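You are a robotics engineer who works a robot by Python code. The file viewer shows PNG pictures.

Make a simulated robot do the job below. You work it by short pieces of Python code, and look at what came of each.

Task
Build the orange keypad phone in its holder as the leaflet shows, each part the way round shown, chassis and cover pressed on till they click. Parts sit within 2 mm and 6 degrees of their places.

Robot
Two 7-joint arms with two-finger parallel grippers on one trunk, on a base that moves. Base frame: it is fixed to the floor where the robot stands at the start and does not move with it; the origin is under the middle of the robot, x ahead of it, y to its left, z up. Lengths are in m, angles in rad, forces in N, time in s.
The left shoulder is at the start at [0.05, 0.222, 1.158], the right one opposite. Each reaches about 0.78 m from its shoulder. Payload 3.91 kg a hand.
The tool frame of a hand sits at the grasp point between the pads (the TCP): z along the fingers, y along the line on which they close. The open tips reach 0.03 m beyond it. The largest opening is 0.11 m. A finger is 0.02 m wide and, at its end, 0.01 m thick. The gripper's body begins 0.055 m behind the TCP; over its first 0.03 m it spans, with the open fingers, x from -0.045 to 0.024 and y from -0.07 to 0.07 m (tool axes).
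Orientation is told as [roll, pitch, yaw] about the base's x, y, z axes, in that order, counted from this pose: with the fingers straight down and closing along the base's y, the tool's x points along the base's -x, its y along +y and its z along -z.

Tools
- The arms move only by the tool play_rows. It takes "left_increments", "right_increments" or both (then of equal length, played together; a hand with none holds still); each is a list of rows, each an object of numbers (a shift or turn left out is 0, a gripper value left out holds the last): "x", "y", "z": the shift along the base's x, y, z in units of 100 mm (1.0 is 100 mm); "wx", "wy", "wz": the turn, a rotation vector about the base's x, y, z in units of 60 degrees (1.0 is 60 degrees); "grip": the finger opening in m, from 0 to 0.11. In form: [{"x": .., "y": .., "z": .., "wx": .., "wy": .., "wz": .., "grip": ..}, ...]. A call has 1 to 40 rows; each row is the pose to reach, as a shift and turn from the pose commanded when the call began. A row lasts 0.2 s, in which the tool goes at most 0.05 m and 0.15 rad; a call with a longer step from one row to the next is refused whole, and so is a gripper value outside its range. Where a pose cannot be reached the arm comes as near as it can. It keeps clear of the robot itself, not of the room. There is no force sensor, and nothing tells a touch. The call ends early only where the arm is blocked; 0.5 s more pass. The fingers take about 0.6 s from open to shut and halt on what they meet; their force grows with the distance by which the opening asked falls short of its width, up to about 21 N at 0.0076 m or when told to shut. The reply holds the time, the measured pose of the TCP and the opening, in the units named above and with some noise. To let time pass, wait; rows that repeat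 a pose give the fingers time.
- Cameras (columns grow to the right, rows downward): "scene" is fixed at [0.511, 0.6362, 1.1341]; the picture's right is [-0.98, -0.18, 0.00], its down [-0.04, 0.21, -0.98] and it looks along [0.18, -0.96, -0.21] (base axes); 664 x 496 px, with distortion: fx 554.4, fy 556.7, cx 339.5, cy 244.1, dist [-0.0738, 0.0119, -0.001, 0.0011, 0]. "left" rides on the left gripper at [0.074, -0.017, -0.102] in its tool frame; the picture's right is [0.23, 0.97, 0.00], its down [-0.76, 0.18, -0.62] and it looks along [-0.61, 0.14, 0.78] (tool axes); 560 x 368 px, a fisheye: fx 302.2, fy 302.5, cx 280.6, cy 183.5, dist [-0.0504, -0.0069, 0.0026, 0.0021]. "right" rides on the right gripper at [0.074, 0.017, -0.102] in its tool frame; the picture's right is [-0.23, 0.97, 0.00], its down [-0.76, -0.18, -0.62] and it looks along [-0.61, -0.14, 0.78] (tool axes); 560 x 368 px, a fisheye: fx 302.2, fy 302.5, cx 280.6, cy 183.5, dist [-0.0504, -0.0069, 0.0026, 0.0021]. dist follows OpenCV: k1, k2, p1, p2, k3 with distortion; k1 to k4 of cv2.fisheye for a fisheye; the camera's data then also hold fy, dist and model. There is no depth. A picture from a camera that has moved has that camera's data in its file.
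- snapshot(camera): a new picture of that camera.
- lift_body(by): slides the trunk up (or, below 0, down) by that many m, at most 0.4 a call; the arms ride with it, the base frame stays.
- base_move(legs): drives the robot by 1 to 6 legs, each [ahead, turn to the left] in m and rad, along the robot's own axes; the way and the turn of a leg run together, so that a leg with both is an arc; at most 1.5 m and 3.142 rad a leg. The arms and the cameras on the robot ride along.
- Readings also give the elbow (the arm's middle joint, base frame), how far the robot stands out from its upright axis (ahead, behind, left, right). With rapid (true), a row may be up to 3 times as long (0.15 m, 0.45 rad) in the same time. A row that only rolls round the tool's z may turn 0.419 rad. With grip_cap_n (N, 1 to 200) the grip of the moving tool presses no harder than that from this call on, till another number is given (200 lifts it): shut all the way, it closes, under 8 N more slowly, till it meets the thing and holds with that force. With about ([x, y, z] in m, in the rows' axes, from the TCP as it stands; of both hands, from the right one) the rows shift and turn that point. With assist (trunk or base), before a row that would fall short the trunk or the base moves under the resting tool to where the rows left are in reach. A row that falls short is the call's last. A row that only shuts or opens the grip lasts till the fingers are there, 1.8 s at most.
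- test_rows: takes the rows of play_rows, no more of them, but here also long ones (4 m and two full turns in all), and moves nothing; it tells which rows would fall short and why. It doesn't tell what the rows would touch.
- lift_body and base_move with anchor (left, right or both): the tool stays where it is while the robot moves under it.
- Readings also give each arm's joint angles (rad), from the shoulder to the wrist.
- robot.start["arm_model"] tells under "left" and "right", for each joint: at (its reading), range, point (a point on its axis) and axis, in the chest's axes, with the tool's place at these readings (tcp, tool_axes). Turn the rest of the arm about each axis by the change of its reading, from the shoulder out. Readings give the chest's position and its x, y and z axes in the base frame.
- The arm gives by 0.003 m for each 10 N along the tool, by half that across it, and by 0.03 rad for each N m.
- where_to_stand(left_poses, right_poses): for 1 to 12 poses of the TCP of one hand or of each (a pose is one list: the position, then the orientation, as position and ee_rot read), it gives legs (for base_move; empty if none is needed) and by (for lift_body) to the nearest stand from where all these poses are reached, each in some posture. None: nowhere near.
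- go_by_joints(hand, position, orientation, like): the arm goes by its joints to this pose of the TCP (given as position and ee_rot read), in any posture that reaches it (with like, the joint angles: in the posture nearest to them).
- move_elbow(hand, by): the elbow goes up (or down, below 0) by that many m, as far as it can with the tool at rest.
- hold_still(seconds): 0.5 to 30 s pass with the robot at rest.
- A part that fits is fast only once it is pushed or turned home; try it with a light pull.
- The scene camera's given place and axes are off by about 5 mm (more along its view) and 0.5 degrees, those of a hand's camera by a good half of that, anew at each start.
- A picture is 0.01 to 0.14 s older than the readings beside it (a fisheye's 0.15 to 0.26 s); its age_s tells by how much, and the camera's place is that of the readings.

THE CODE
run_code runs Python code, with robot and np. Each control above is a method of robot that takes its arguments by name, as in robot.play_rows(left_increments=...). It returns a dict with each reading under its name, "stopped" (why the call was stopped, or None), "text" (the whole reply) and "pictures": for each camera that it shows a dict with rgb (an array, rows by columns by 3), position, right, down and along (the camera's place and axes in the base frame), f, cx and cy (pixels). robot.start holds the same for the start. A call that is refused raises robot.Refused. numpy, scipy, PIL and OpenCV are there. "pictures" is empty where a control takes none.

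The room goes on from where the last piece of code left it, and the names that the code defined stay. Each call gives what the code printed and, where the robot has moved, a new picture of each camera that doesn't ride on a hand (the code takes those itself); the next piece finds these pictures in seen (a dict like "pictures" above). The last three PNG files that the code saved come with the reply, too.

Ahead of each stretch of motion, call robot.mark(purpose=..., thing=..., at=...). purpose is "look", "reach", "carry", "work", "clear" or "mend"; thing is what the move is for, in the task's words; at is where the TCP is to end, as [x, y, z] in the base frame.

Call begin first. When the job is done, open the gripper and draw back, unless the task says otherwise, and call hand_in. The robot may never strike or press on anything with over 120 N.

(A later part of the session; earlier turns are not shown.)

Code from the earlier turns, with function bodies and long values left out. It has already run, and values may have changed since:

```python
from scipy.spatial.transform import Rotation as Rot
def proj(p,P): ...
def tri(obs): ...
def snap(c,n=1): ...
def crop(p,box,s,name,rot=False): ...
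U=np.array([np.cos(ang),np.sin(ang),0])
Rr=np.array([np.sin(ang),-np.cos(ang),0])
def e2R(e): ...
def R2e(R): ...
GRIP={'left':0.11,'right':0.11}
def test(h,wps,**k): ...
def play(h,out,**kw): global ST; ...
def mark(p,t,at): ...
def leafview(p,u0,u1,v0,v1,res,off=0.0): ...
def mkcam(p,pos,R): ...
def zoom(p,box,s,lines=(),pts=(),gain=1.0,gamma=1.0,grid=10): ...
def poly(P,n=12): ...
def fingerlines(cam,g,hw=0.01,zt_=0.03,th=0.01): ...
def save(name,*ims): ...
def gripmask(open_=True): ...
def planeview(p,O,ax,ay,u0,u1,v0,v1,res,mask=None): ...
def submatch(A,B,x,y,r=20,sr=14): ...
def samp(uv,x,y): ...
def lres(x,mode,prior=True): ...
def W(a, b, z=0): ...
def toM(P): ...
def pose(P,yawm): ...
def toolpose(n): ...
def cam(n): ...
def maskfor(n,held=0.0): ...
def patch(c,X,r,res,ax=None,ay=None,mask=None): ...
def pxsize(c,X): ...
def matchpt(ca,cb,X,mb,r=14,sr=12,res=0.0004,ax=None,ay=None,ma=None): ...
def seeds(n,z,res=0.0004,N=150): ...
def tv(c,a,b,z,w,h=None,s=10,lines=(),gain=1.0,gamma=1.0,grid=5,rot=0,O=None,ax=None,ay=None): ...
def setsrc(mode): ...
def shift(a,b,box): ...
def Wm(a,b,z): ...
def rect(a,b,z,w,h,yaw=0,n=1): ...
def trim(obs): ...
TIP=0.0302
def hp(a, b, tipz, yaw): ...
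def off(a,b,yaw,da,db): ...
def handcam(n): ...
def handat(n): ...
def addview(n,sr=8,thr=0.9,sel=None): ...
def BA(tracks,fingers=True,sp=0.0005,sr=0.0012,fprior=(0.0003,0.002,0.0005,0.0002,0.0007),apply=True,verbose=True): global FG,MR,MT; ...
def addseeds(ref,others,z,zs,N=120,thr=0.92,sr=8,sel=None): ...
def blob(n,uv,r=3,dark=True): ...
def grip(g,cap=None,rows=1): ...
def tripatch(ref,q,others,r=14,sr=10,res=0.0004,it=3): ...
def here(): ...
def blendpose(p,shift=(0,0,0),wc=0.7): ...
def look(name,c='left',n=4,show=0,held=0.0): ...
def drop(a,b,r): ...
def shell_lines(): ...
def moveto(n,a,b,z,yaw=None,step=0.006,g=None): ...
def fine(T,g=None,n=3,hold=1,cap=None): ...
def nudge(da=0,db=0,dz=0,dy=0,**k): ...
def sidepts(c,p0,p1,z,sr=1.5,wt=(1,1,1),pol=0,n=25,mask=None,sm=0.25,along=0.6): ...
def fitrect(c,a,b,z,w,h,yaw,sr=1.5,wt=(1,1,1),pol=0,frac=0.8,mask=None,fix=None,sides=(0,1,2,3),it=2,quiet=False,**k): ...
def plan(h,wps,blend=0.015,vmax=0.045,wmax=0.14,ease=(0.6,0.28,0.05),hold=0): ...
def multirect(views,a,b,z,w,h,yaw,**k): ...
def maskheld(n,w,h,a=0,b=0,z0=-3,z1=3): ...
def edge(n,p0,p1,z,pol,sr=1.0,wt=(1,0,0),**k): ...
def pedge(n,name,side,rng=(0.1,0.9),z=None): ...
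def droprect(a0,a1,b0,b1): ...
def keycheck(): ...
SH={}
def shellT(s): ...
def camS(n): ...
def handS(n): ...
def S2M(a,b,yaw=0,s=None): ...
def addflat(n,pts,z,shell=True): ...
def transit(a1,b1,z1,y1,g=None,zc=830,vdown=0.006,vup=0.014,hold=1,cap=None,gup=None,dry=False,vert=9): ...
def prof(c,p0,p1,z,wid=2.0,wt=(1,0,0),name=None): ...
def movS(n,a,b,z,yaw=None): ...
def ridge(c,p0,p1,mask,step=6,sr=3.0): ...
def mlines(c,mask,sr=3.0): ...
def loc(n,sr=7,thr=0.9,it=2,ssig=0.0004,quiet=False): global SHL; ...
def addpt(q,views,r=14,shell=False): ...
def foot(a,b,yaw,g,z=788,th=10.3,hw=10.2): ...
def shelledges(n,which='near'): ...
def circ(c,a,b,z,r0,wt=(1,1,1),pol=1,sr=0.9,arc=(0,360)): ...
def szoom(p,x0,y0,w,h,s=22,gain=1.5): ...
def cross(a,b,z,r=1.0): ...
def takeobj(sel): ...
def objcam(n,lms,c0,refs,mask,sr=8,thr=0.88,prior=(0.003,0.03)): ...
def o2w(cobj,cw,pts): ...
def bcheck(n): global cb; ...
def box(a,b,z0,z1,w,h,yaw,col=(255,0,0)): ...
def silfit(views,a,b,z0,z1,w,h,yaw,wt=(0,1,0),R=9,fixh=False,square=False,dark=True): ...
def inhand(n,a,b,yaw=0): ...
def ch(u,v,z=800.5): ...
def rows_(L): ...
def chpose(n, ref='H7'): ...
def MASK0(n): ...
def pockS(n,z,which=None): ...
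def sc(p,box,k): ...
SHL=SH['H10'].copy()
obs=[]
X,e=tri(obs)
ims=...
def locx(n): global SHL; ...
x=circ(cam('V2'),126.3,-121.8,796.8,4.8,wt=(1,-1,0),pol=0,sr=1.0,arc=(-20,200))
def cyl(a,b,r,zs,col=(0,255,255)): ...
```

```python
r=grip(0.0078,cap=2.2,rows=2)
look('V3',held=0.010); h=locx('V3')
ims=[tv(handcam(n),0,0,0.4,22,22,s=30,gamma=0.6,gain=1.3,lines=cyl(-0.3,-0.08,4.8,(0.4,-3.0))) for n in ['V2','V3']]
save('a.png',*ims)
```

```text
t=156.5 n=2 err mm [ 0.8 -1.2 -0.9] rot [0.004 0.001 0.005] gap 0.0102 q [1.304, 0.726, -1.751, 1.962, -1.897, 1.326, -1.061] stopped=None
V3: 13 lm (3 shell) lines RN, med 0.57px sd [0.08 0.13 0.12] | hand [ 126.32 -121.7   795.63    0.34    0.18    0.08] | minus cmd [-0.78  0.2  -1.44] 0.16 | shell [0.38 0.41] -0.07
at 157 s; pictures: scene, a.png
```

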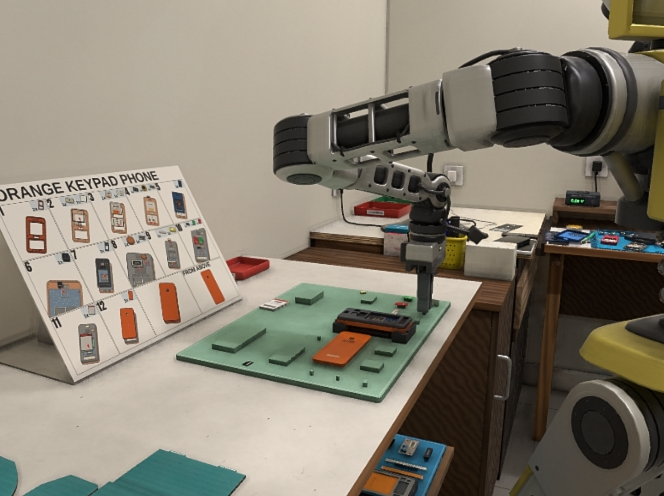

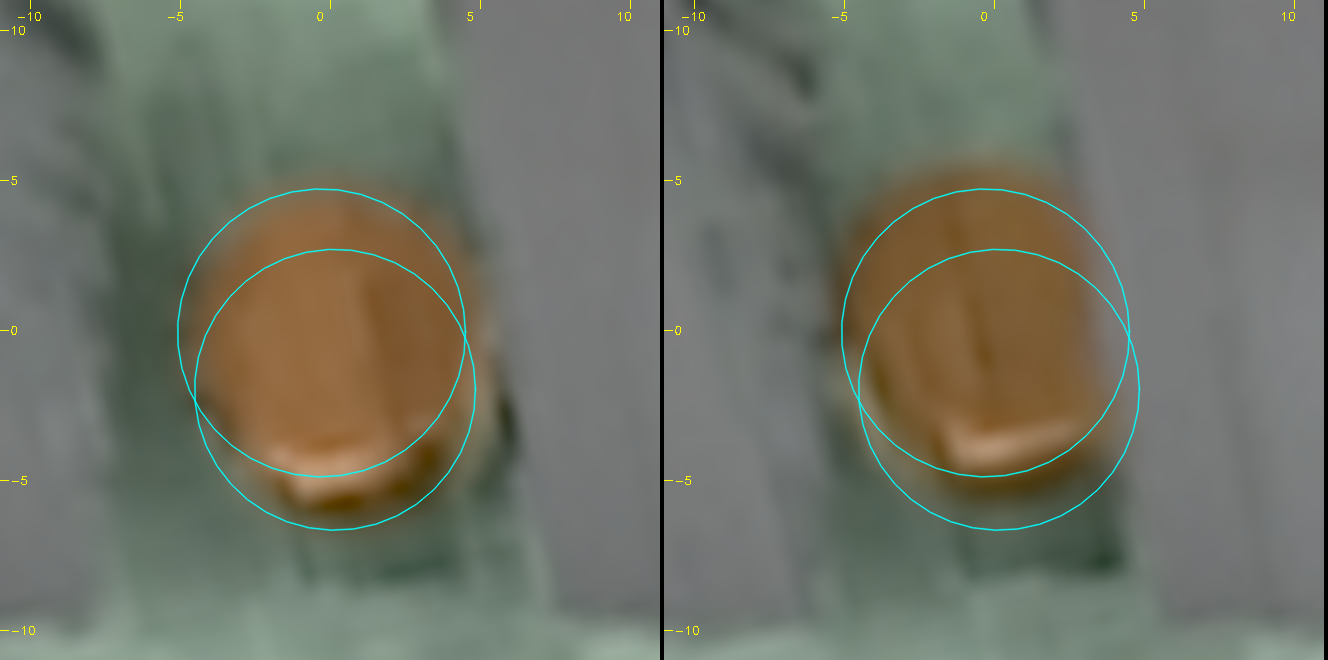

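```python
drop(126,-122,10)
a1,b1,y1=S2M(22.05,-29.75,0)
mark('carry','vibration motor',hp(a1,b1,815.4,y1))
r=transit(a1+0.45,b1-0.1,824,y1,zc=832,vert=4)
look('V4',show=2.5,held=0.010); h=loc('V4'); print(handS('V4'))
save('a.png',tv(camS('V4'),15,-32,813.8,44,44,s=18,gamma=0.5,gain=1.6,lines=[(rect(21.75,-29.72,813.8,10.4,10.4,0),(255,0,0)),(rect(6.79,-44.25,813.8,22.3,14.4,0),(255,0,0))]),tv(handcam('V4'),0,0,0.4,22,22,s=30,gamma=0.6,gain=1.8,lines=cyl(-0.3,-0.08,4.8,(0.4,-3.0))))
```

```text
t=158.6 n=10 err mm [ 1.1 -0.7 -1.2] rot [ 0.002 -0.     0.002] gap 0.0102 q [1.342, 1.173, -1.716, 2.046, -1.819, 1.3, -1.452] stopped=None
V4: 47 lm (9 shell) lines RN, med 0.23px sd [0.06 0.06 0.06] | hand [ 22.05 -28.91 823.02  -0.13   0.1    0.  ] | minus cmd [-0.87  0.55 -0.98] -0.07 | shell [0.4  0.44] -0.12
[ 21.57 -29.32 823.02  -0.01   0.1    0.  ]
at 159 s; pictures: scene, V4.png, a.png
```

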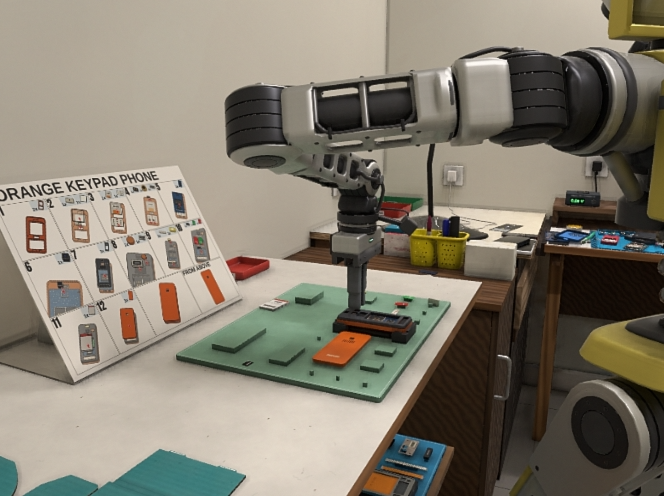

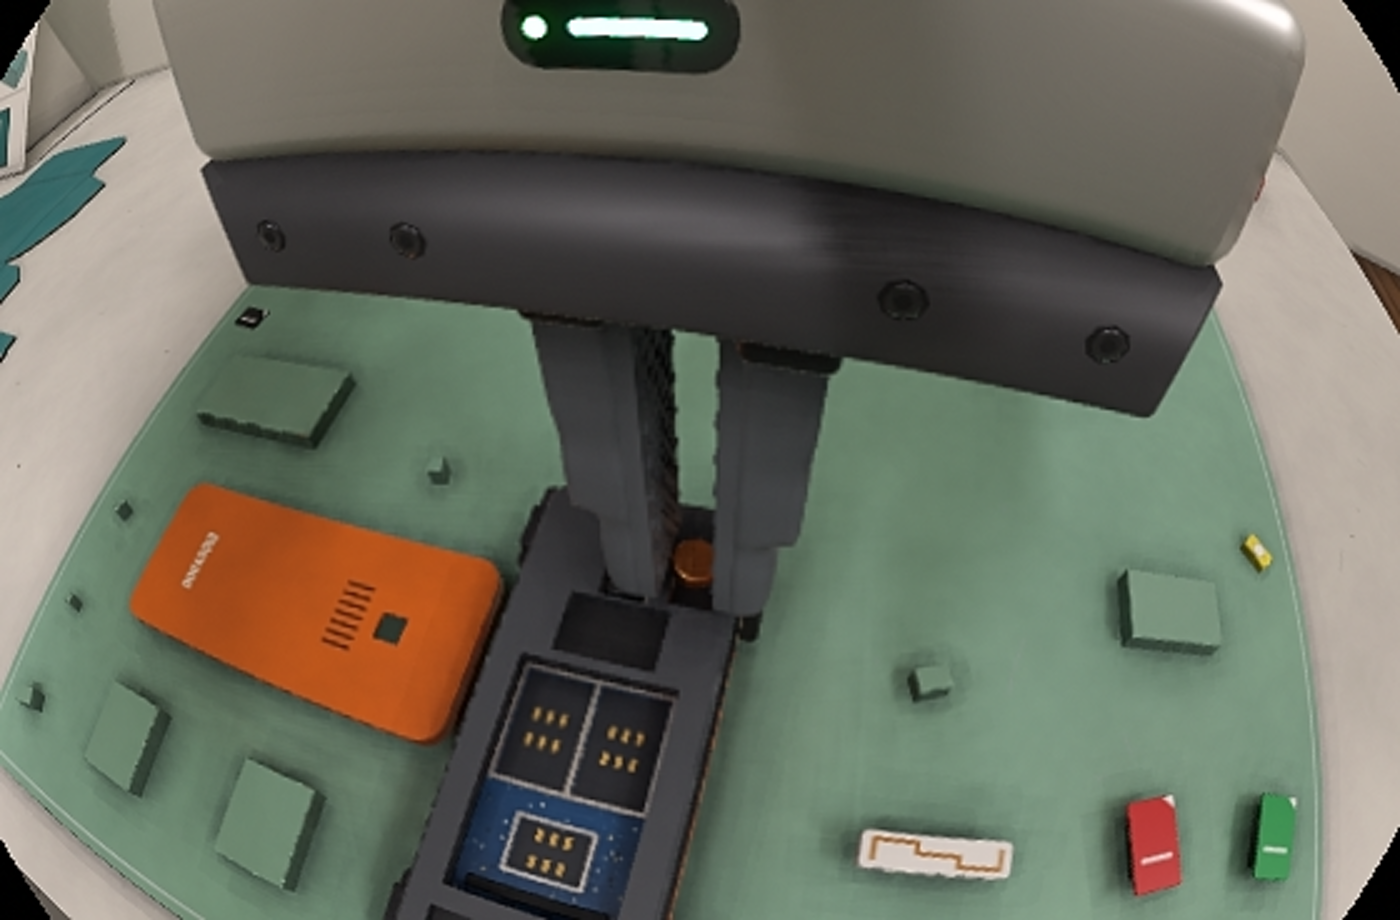

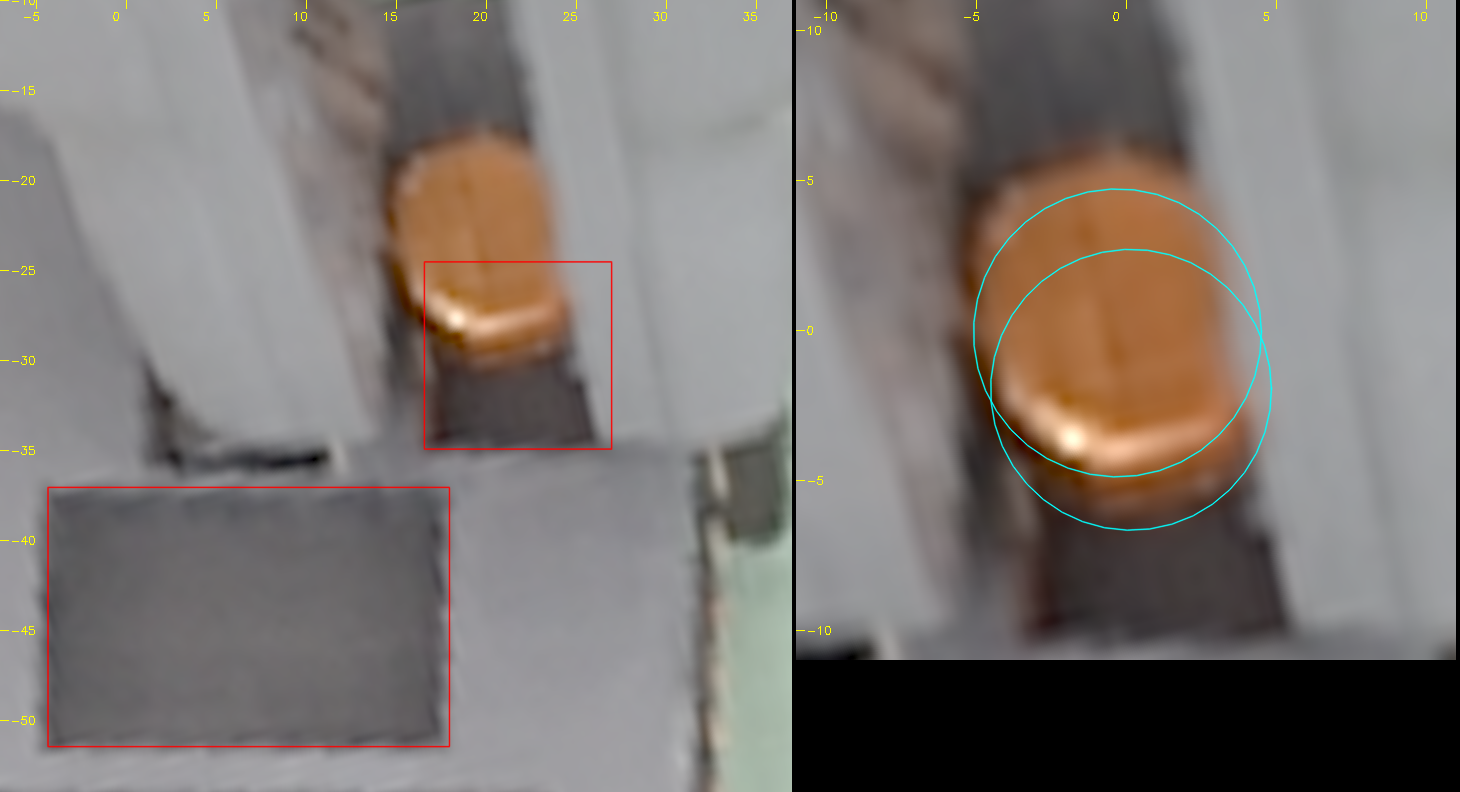

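```python
pockS('V4',813.8,['spk'])
c=camS('V4'); prof(c,(21.5,-39),(21.5,-31),813.8,6,(1,1,1),'motor near'); prof(c,(13,-33),(21,-33),813.8,2,(1,1,1),'motor left')
for n in ['H8','H10']:
    c=camS(n); prof(c,(20.5,-39),(20.5,-20),813.8,4,(1,1,1),n+' motor b'); prof(c,(13,-30),(21,-30),813.8,6,(1,1,1),n+' motor left')
print(multirect.__name__)
obs=[]
for n in ['H8','H10','V4']:
    c=camS(n); x=fitrect(c,6.7,-44.3,813.8,22.3,14.4,0,sr=1.0,quiet=True); obs.append((c,proj(c,Wm(x[0],x[1],813.8))[0]))
X,e=tri(obs); print(toM(X)*1000,e)
x=circ(handcam('V4'),-0.3,0,1.8,4.8,wt=(1,-1,0),pol=0,sr=1.0,arc=(50,200))
```

```text
V4 spk [  6.48 -44.07  22.55  15.12  -0.05]
motor near -35.10(-94)
motor left 13.95(-55) 15.40(+10) 16.80(-51)
H8 motor b -35.15(-89) -24.45(+103)
H8 motor left 16.40(-123)
H10 motor b -34.85(-84) -24.45(+99)
H10 motor left 16.65(-113)
multirect
[  6.69144522 -44.3693748  813.98728459] [array([0. , 0.1]), array([0.2, 0.1]), array([-0.3, -0.2])]
circle [-0.47  0.5   4.3 ] 13 0.05
at 159 s; pictures: none, as the robot has not moved
```

```python
r=fine(movS('V4',22.0,-29.95,815.3,0),n=5,hold=2)
look('V5',held=0.010); h=loc('V5'); print(handS('V5'))
save('a.png',tv(camS('V5'),20,-30,813.8,26,26,s=28,gamma=0.5,gain=1.6,lines=[(rect(21.7,-29.85,813.8,10.4,10.4,0),(255,0,0))]),tv(handcam('V5'),0,0,0.4,22,22,s=30,gamma=0.6,gain=1.8,lines=cyl(-0.3,-0.08,4.8,(0.4,-3.0))))
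```

```text
t=160.1 n=7 err mm [ 0.3  0.1 -0.8] rot [ 0.002 -0.     0.001] gap 0.0101 q [1.326, 1.164, -1.723, 2.037, -1.833, 1.285, -1.447] stopped=None
V5: 44 lm (7 shell) lines RN, med 0.24px sd [0.06 0.06 0.06] | hand [ 22.97 -29.91 815.58  -0.11   0.1    0.01] | minus cmd [-0.38  0.18 -0.7 ] -0.06 | shell [0.42 0.49] -0.11
[ 22.48 -30.37 815.58  -0.     0.1    0.01]
at 160 s; pictures: scene, a.png
```

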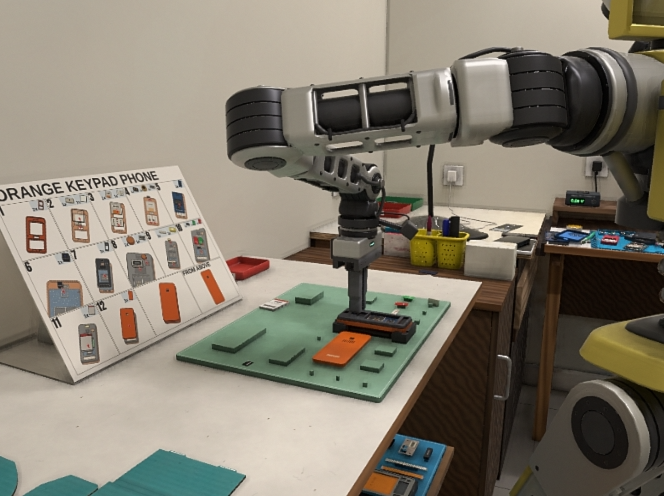

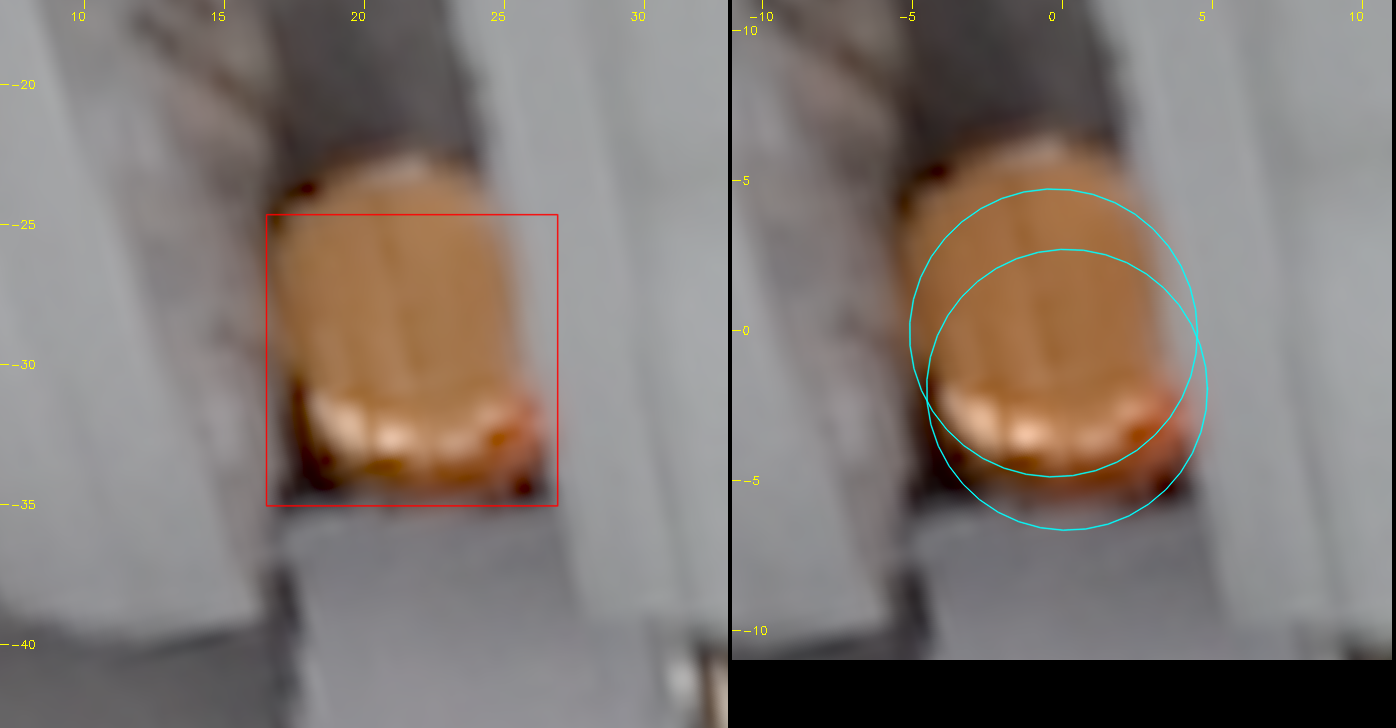

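```python
r=nudge(-0.5,0.4,-0.3,n=2,hold=1)
look('V6',held=0.010); h=loc('V6'); print(handS('V6'))
save('a.png',tv(camS('V6'),20,-30,813.8,26,26,s=28,gamma=0.5,gain=1.6,lines=[(rect(21.7,-29.85,813.8,10.4,10.4,0),(255,0,0))]),tv(handcam('V6'),0,0,0.4,22,22,s=30,gamma=0.6,gain=1.8,lines=cyl(-0.3,-0.08,4.8,(0.4,-3.0))))
```

```text
t=160.8 n=3 err mm [-0.3 -0.3 -0.5] rot [ 0.002 -0.     0.001] gap 0.0091 q [1.326, 1.164, -1.723, 2.037, -1.833, 1.286, -1.445] stopped=None
V6: 47 lm (9 shell) lines RN, med 0.24px sd [0.06 0.06 0.05] | hand [ 22.91 -29.91 815.5   -0.12   0.12   0.02] | minus cmd [ 0.06 -0.22 -0.48] -0.07 | shell [0.41 0.49] -0.11
[ 22.43 -30.37 815.5   -0.01   0.12   0.02]
at 161 s; pictures: scene, a.png
```

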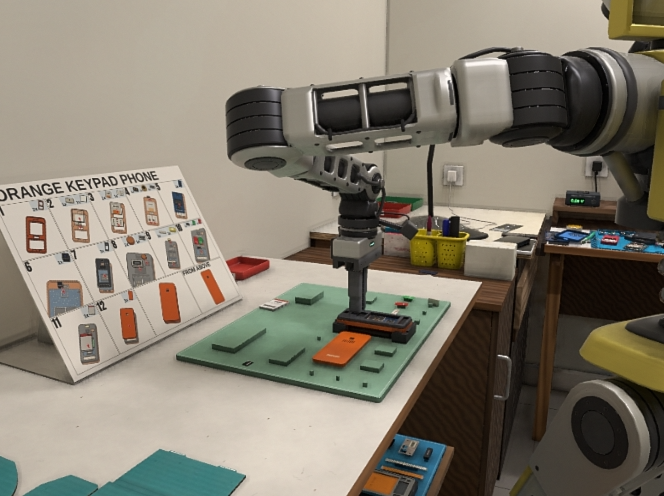

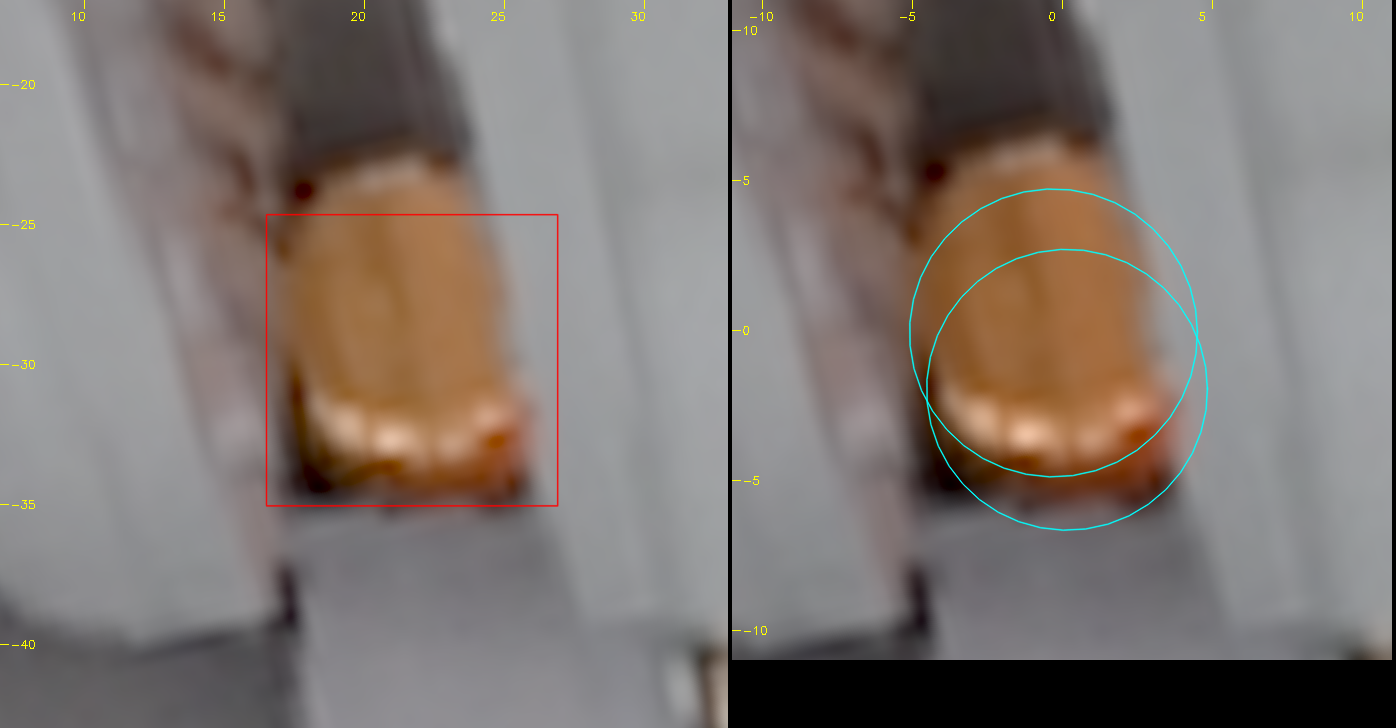

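```python
a,b,z,y=here(); g=GRIP['left']
r=play('left',rows_([(a-0.35,b+0.15,z-0.15,y,g),(a-0.35,b+0.15,z-0.15,y,g),(a-0.35,b+0.15,z-0.15,y,0.0135),(a-0.35,b+0.15,z-0.15,y,0.0135)]))
look('V7'); h=loc('V7'); print(handS('V7'))
save('a.png',tv(camS('V7'),20,-30,813.8,26,26,s=28,gamma=0.5,gain=1.6,lines=[(rect(21.7,-29.85,813.8,10.4,10.4,0),(255,0,0))]),tv(camS('V7'),20,-30,813.8,26,26,s=28,gamma=0.6,gain=1.6))
```

```text
t=161.7 n=4 err mm [-0.1  0.7 -0.4] rot [ 0.002 -0.     0.001] gap 0.0142 q [1.325, 1.169, -1.723, 2.039, -1.834, 1.283, -1.45] stopped=None
V7: 44 lm (7 shell) lines RN, med 0.22px sd [0.06 0.06 0.06] | hand [ 21.53 -29.38 815.25  -0.13   0.09   0.03] | minus cmd [-0.97  0.16 -0.58] -0.08 | shell [0.5  0.44] -0.07
[ 20.99 -29.8  815.25  -0.06   0.09   0.03]
at 162 s; pictures: scene, a.png
```

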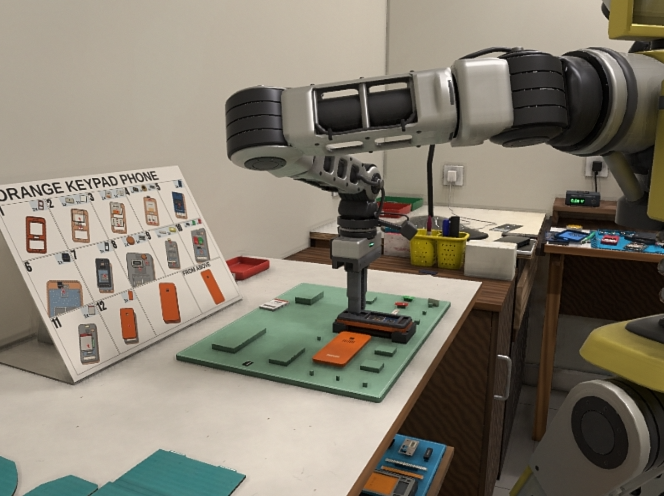

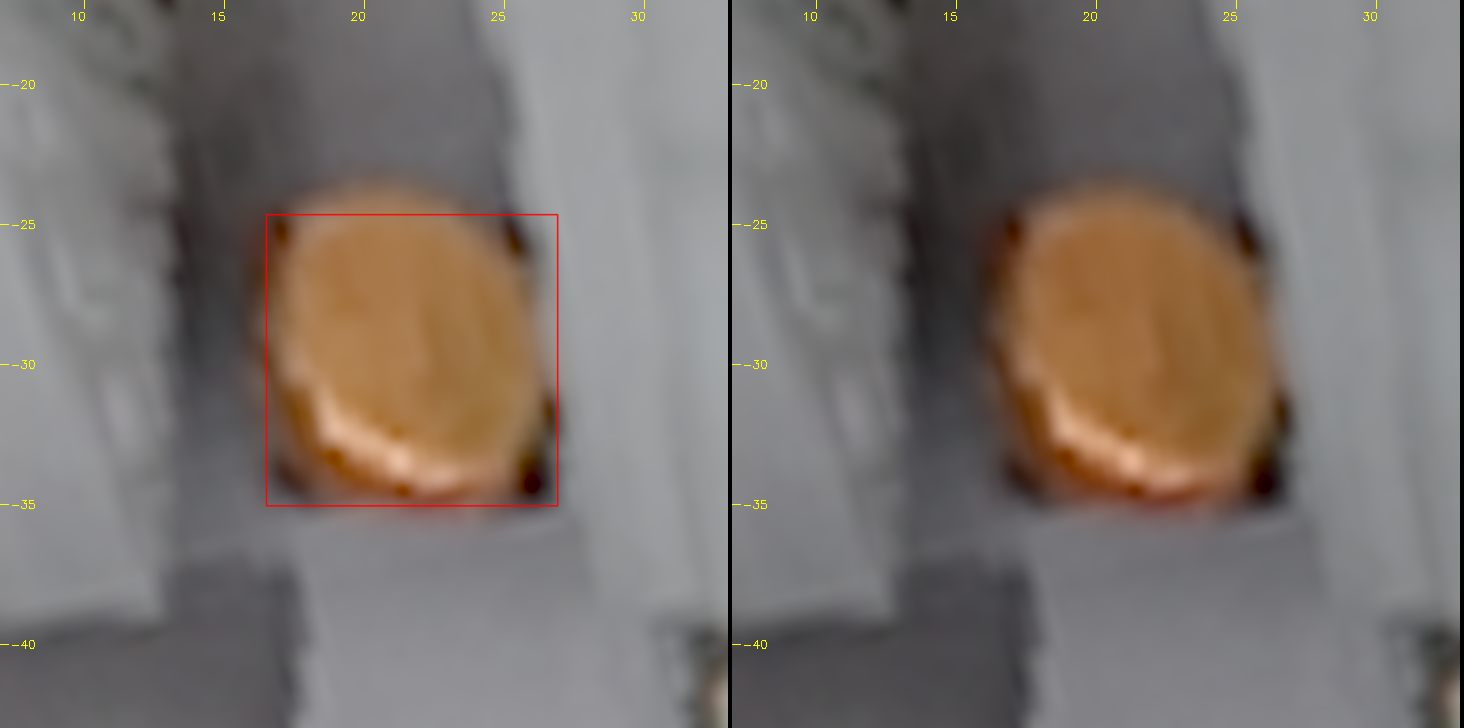

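```python
a,b,z,y=here(); g=GRIP['left']
mark('mend','vibration motor',hp(a+3.5,b,z,y))
r=play('left',rows_([(a+1.5,b,z+0.1,y,g),(a+2.7,b,z+0.1,y,g),(a+3.4,b,z+0.1,y,g),(a+3.4,b,z+0.1,y,g)]))
look('V8'); h=loc('V8'); print(handS('V8'))
save('a.png',tv(camS('V8'),20,-30,813.8,26,26,s=28,gamma=0.5,gain=1.6,lines=[(rect(21.7,-29.85,813.8,10.4,10.4,0),(255,0,0))]),tv(camS('V8'),20,-30,813.8,26,26,s=28,gamma=0.6,gain=1.6))
```

```text
t=162.6 n=4 err mm [ 1.5  0.5 -0. ] rot [ 0.002 -0.     0.001] gap 0.0143 q [1.367, 1.157, -1.765, 2.033, -1.822, 1.272, -1.442] stopped=None
V8: 44 lm (8 shell) lines RN, med 0.27px sd [0.06 0.06 0.06] | hand [ 24.58 -29.23 815.44  -0.12   0.13  -0.02] | minus cmd [-1.32  0.31 -0.49] -0.07 | shell [0.52 0.43] -0.05
[ 24.03 -29.64 815.44  -0.07   0.13  -0.02]
at 163 s; pictures: scene, a.png
```

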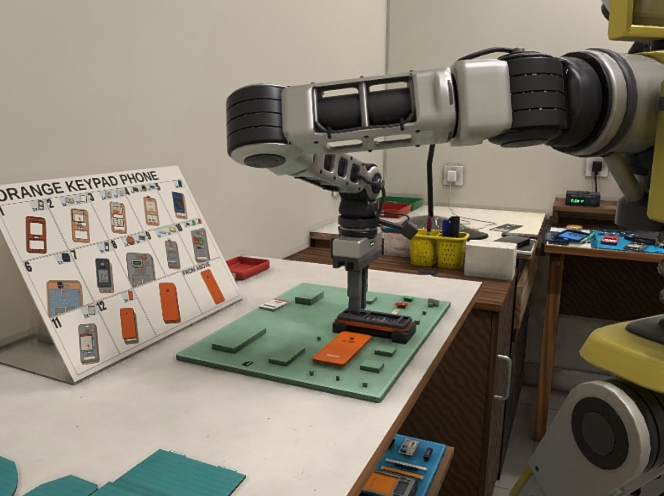

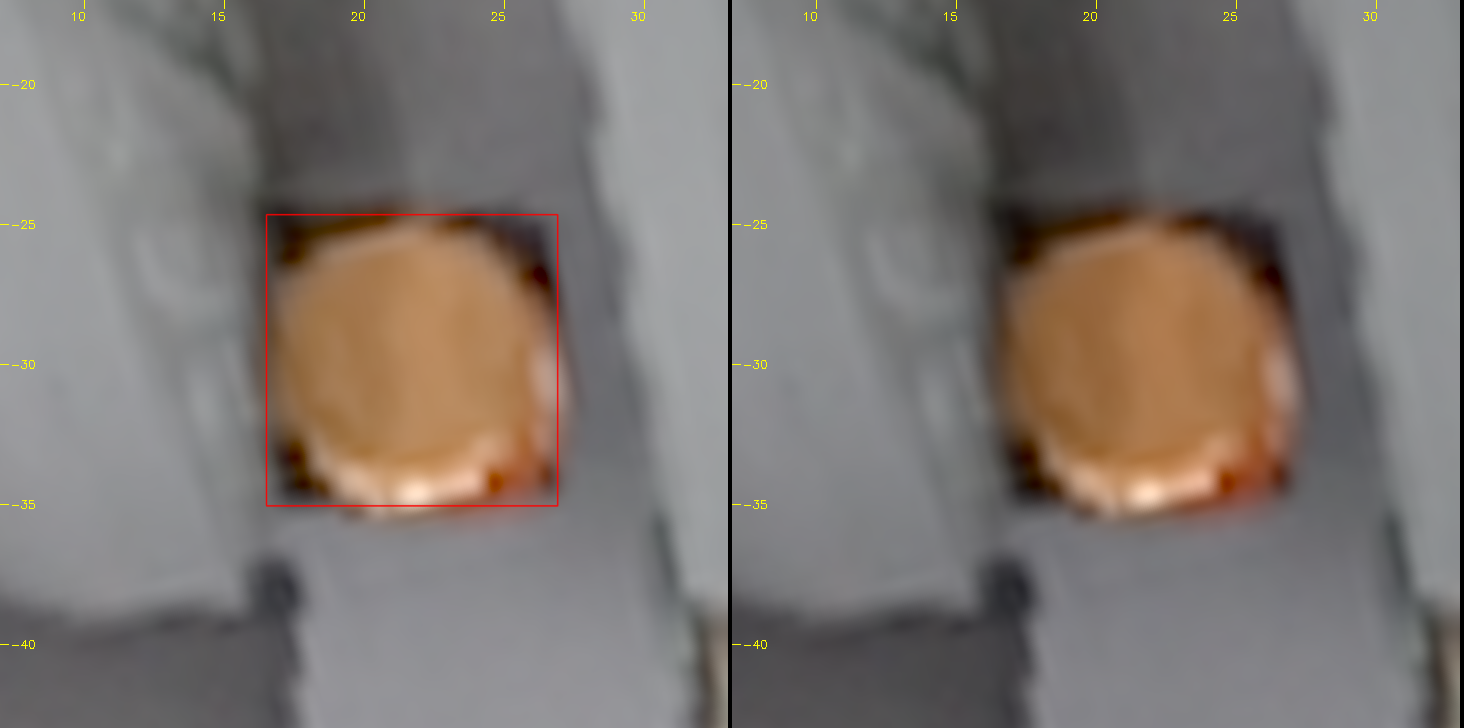

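```python
def hpt(a,b,z,yaw,tilt):
    """tip centre at a,b,z; tilt>0 leans the wrist toward the hand's +b (away from the camera side)"""
    P0=hp(a,b,z,yaw); ax=np.cos(np.radians(yaw))*Rr+np.sin(np.radians(yaw))*U
    R=Rot.from_rotvec(-ax*np.radians(tilt)).as_matrix()@e2R(P0[3:]); e=np.array(R2e(R)); e[2]+=2*np.pi*np.round((P0[5]-e[2])/(2*np.pi))
    return np.r_[Wm(a,b,z)-R@[0,0,TIP],e]
T=hpt(190,-125,795,80,40); print(toM(T[:3])*1000)
sa,sb=181.4,-125.2
a0,b0=off(sa,sb,79.5,0.3,-5.5); print(a0,b0)
a,b,z,y=here()
wps=[(hp(a,b,826,0),None,0.03),(hp(a0,b0,826,79.5),0.027,0.045),(hp(a0,b0,794,79.5),None,0.03),(hpt(a0+14,b0-2.6,797,79.5,40),None,0.03)]
print(test('left',wps,blend=0.006))
```

```text
[ 170.88272891 -121.62910931  818.13454218]
186.86257264924942 -125.90731891793763
19 rows: every row is in reach
{'stopped': None, 'text': 'every row is in reach', 'every row is in reach': '', 'pictures': {}}
at 163 s; pictures: scene
```

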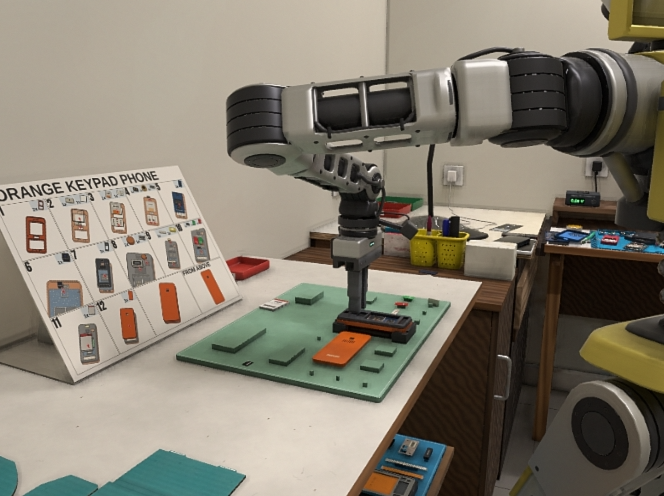

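```python
mark('reach','speaker',hp(a0,b0,794,79.5))
r=transit(a0+0.4,b0-0.2,805,79.5,g=0.027,zc=827)
look('P1',show=2.5); h=locx('P1')
save('a.png',tv(cam('P1'),180,-125,799.9,44,44,s=18,gamma=0.7,lines=box(sa,sb,786.3,799.9,21.6,3.6,79.5)))
```

```text
t=165.9 n=16 err mm [ 0.6 -1.1  0.5] rot [ 0.004 -0.002  0.003] gap 0.0271 q [1.271, 0.541, -1.639, 1.759, -1.869, 1.408, 0.278] stopped=None
P1: 10 lm (0 shell) lines RN, med 0.35px sd [0.08 0.12 0.23] | hand [ 187.73 -126.01  804.79   79.51    0.04   -0.13] | minus cmd [ 0.47  0.1  -0.21] 0.01 | shell [0.52 0.43] -0.05
at 166 s; pictures: scene, P1.png, a.png
```

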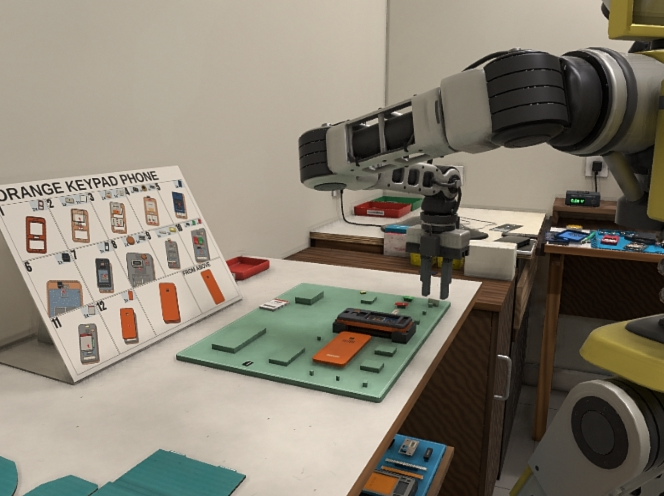

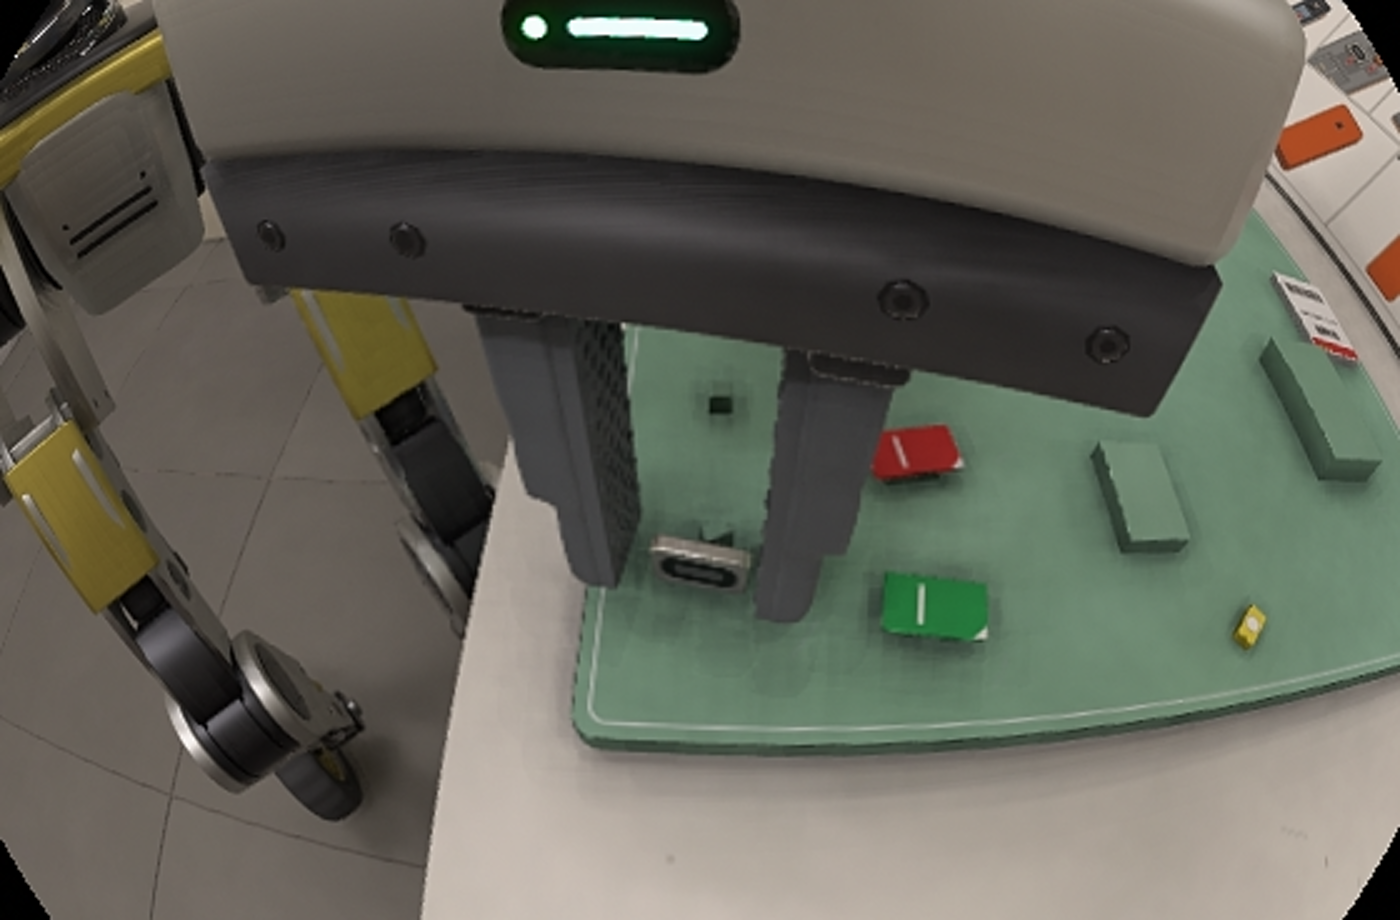

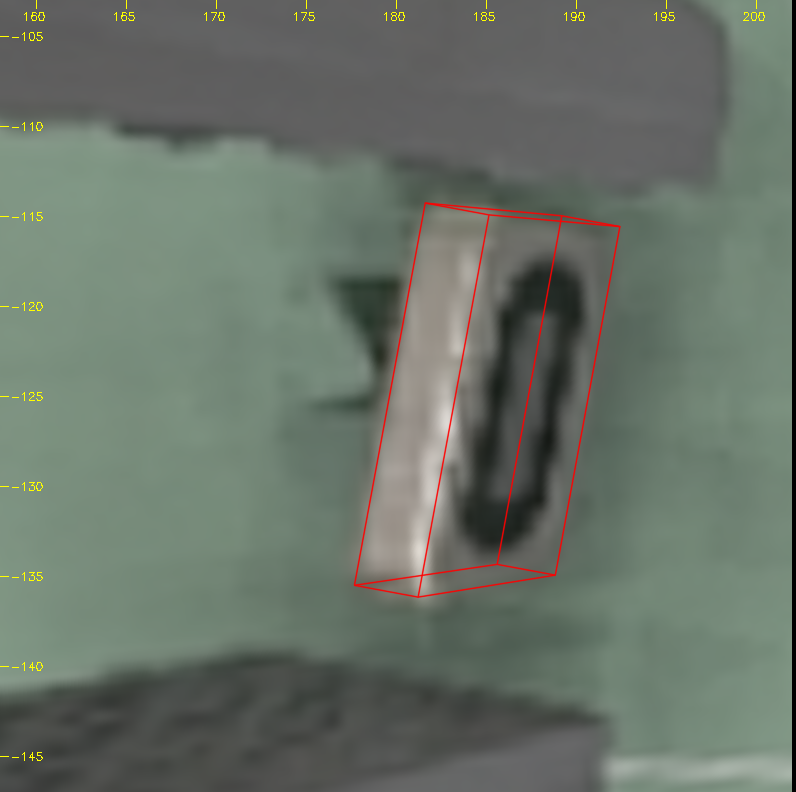

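```python
a0,b0=off(181.4,-125.3,80,0.3,-5.5)
r=fine(moveto('P1',a0,b0,794.2,80),n=4,hold=1)
r=grip(0.0190,cap=3,rows=2)
look('P2',held=0.012); h=locx('P2')
save('a.png',tv(handcam('P2'),0,3,5.7,44,44,s=18,gamma=0.7,lines=box(-0.3,5.5,-7.9,5.7,21.6,3.6,0)))
```

```text
t=167.0 n=5 err mm [-0.4 -0.1 -0.4] rot [ 0.003 -0.005  0.002] gap 0.0271 q [1.251, 0.541, -1.649, 1.749, -1.888, 1.389, 0.281] stopped=None
t=167.8 n=2 err mm [-0.4 -0.1 -0.6] rot [ 0.004 -0.005  0.002] gap 0.0219 q [1.251, 0.541, -1.649, 1.749, -1.888, 1.389, 0.281] stopped=None
P2: 10 lm (0 shell) lines R, med 0.50px sd [0.17 0.12 0.31] | hand [ 185.98 -126.03  794.1    79.91   -0.03   -0.17] | minus cmd [-0.42  0.03 -0.31] -0.08 | shell [0.52 0.43] -0.05
at 168 s; pictures: scene, a.png
```

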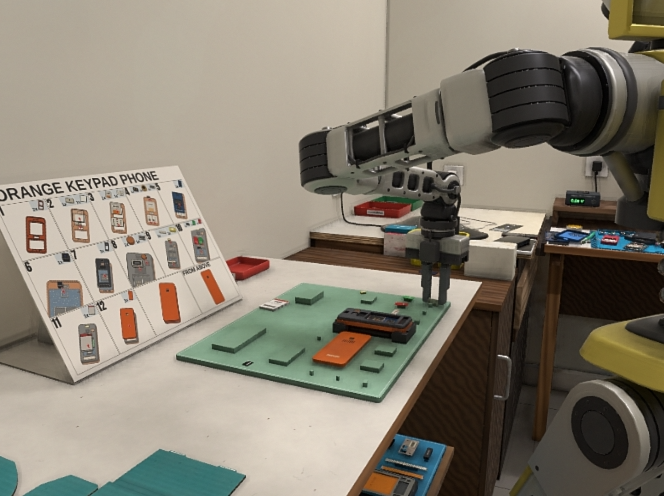

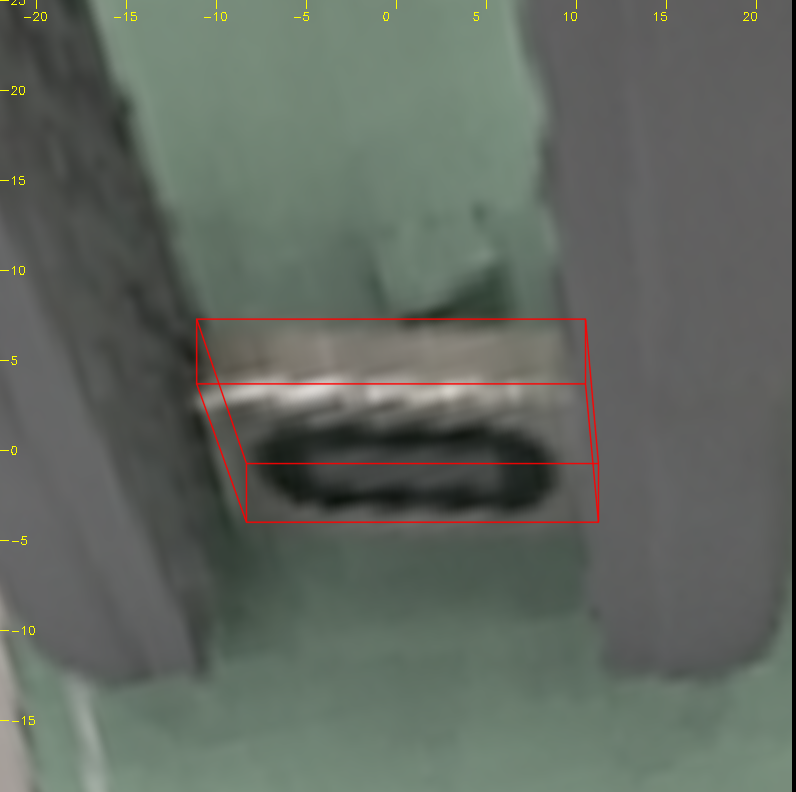

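```python
a,b,z,y=here(); g=GRIP['left']; print(a,b,z,y)
mark('work','speaker',hpt(*off(a,b,y,0,-9.5),797.3,y,40))
out=[]
for f,lift in zip([0.0,0.1,0.27,0.46,0.65,0.82,0.94,1.0,1.0],[0.8,2,2.5,2.5,2.5,2.2,1.3,0.4,0.4]):
    t=np.radians(40*f); zz=z-7.8+6.6*np.sin(t)+7.8*np.cos(t)+lift
    out.append(np.r_[hpt(*off(a,b,y,0,-9.5*f),zz,y,40*f),g])
print(zz)
r=play('left',np.array(out))
look('P3',held=0.012,show=2.5); h=locx('P3')
p=snap('scene',4); crop(p,(370,250,470,330),8,'b.png')
```

```text
186.40110974411667 -126.05694156920202 794.4100000000001 79.99000000000001
797.2275448802592
t=169.8 n=9 err mm [ 0.6  0.8 -0.1] rot [-0.001  0.     0.002] gap 0.0219 q [0.955, 0.946, -1.55, 2.032, -2.323, 0.634, 0.309] stopped=None
P3: 7 lm (0 shell) lines R, med 0.86px sd [0.14 0.16 0.33] | hand [ 194.41 -127.17  797.     79.87   -0.03   40.02] | minus cmd [17.77 -2.84  6.84] -0.12 | shell [0.52 0.43] -0.05
at 170 s; pictures: scene, P3.png, b.png
```

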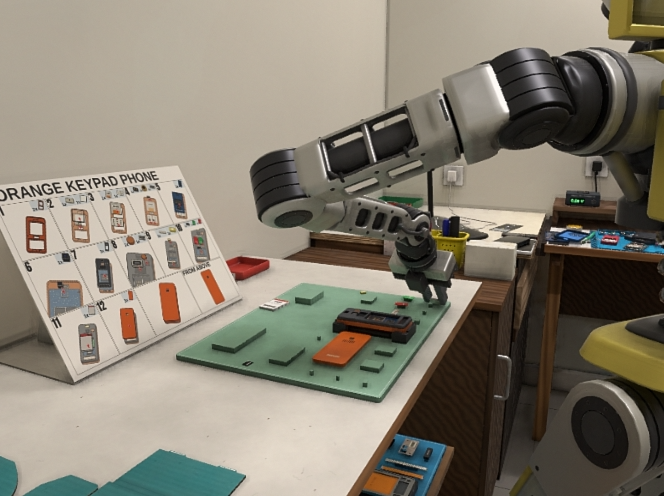

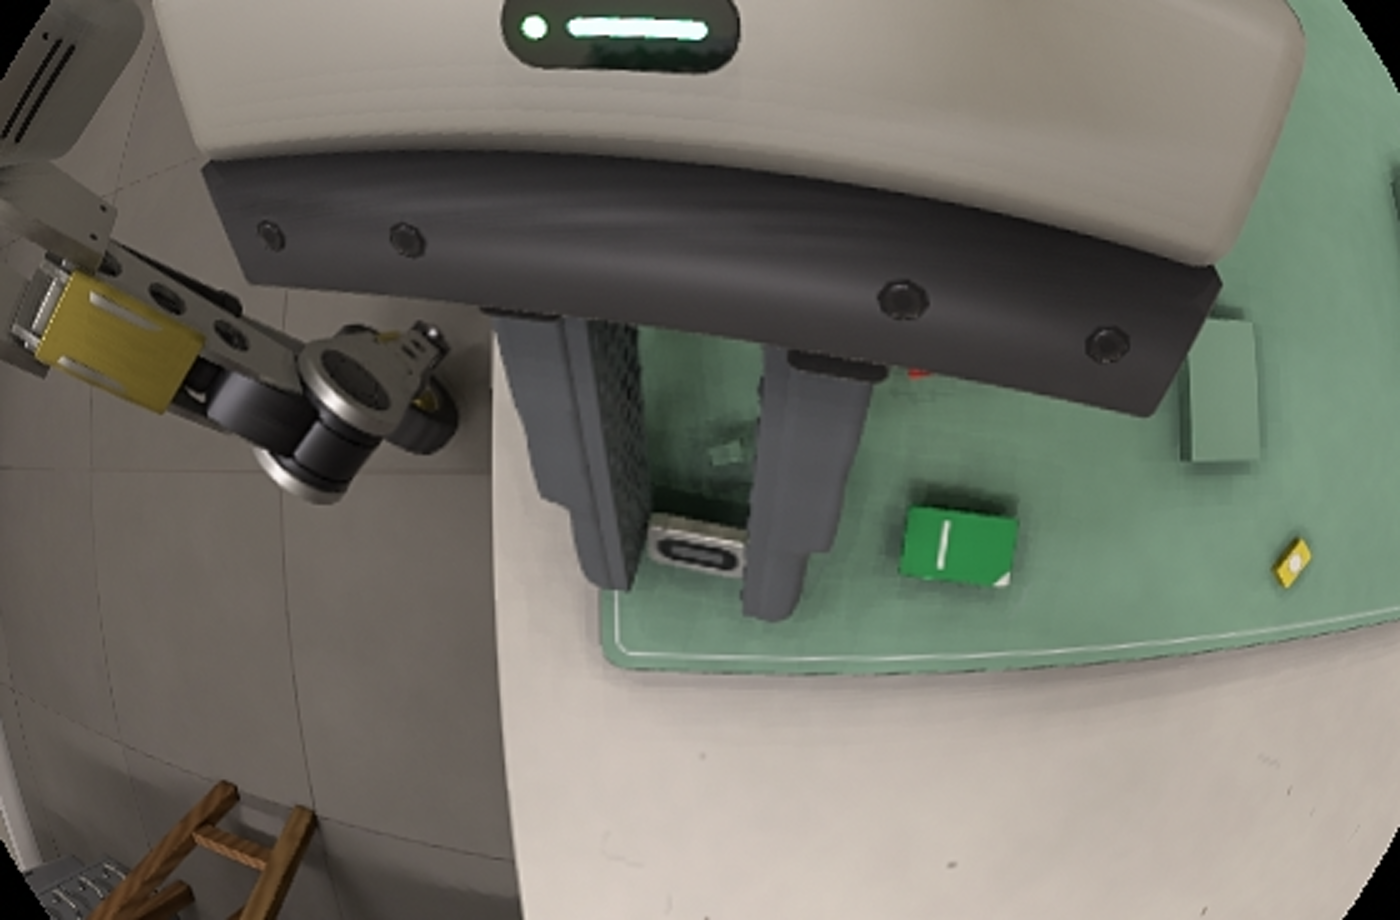

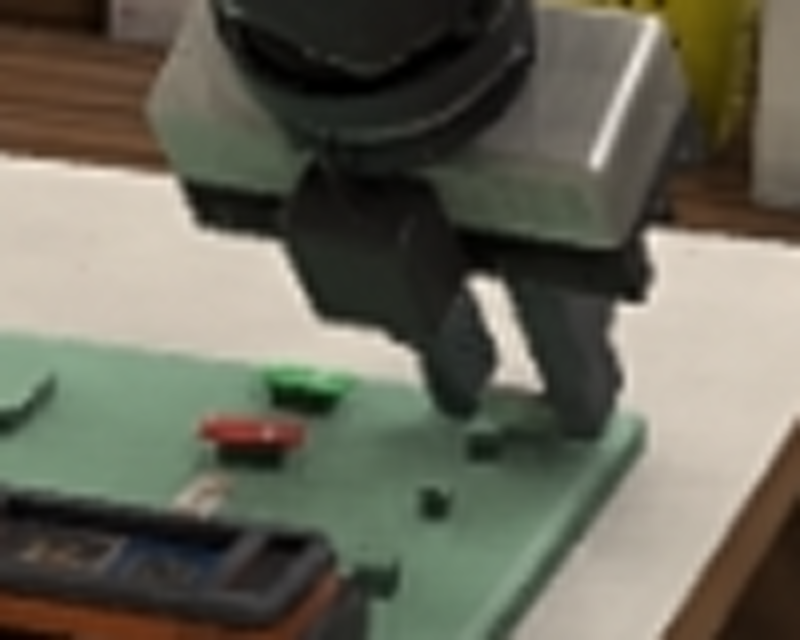

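```python
r=grip(0.028,rows=3)
look('P4',show=2.5); h=locx('P4')
save('a.png',tv(cam('P4'),186,-126,789.9,50,50,s=16,gamma=0.7))
```

```text
t=170.7 n=3 err mm [ 0.6  0.8 -0.1] rot [-0.003  0.     0.003] gap 0.0276 q [0.955, 0.946, -1.55, 2.032, -2.323, 0.634, 0.309] stopped=None
P4: 7 lm (0 shell) lines R, med 0.89px sd [0.14 0.16 0.33] | hand [ 194.29 -127.19  796.55   79.9    -0.04   40.09] | minus cmd [17.65 -2.86  6.39] -0.09 | shell [0.52 0.43] -0.05
at 171 s; pictures: scene, P4.png, a.png
```

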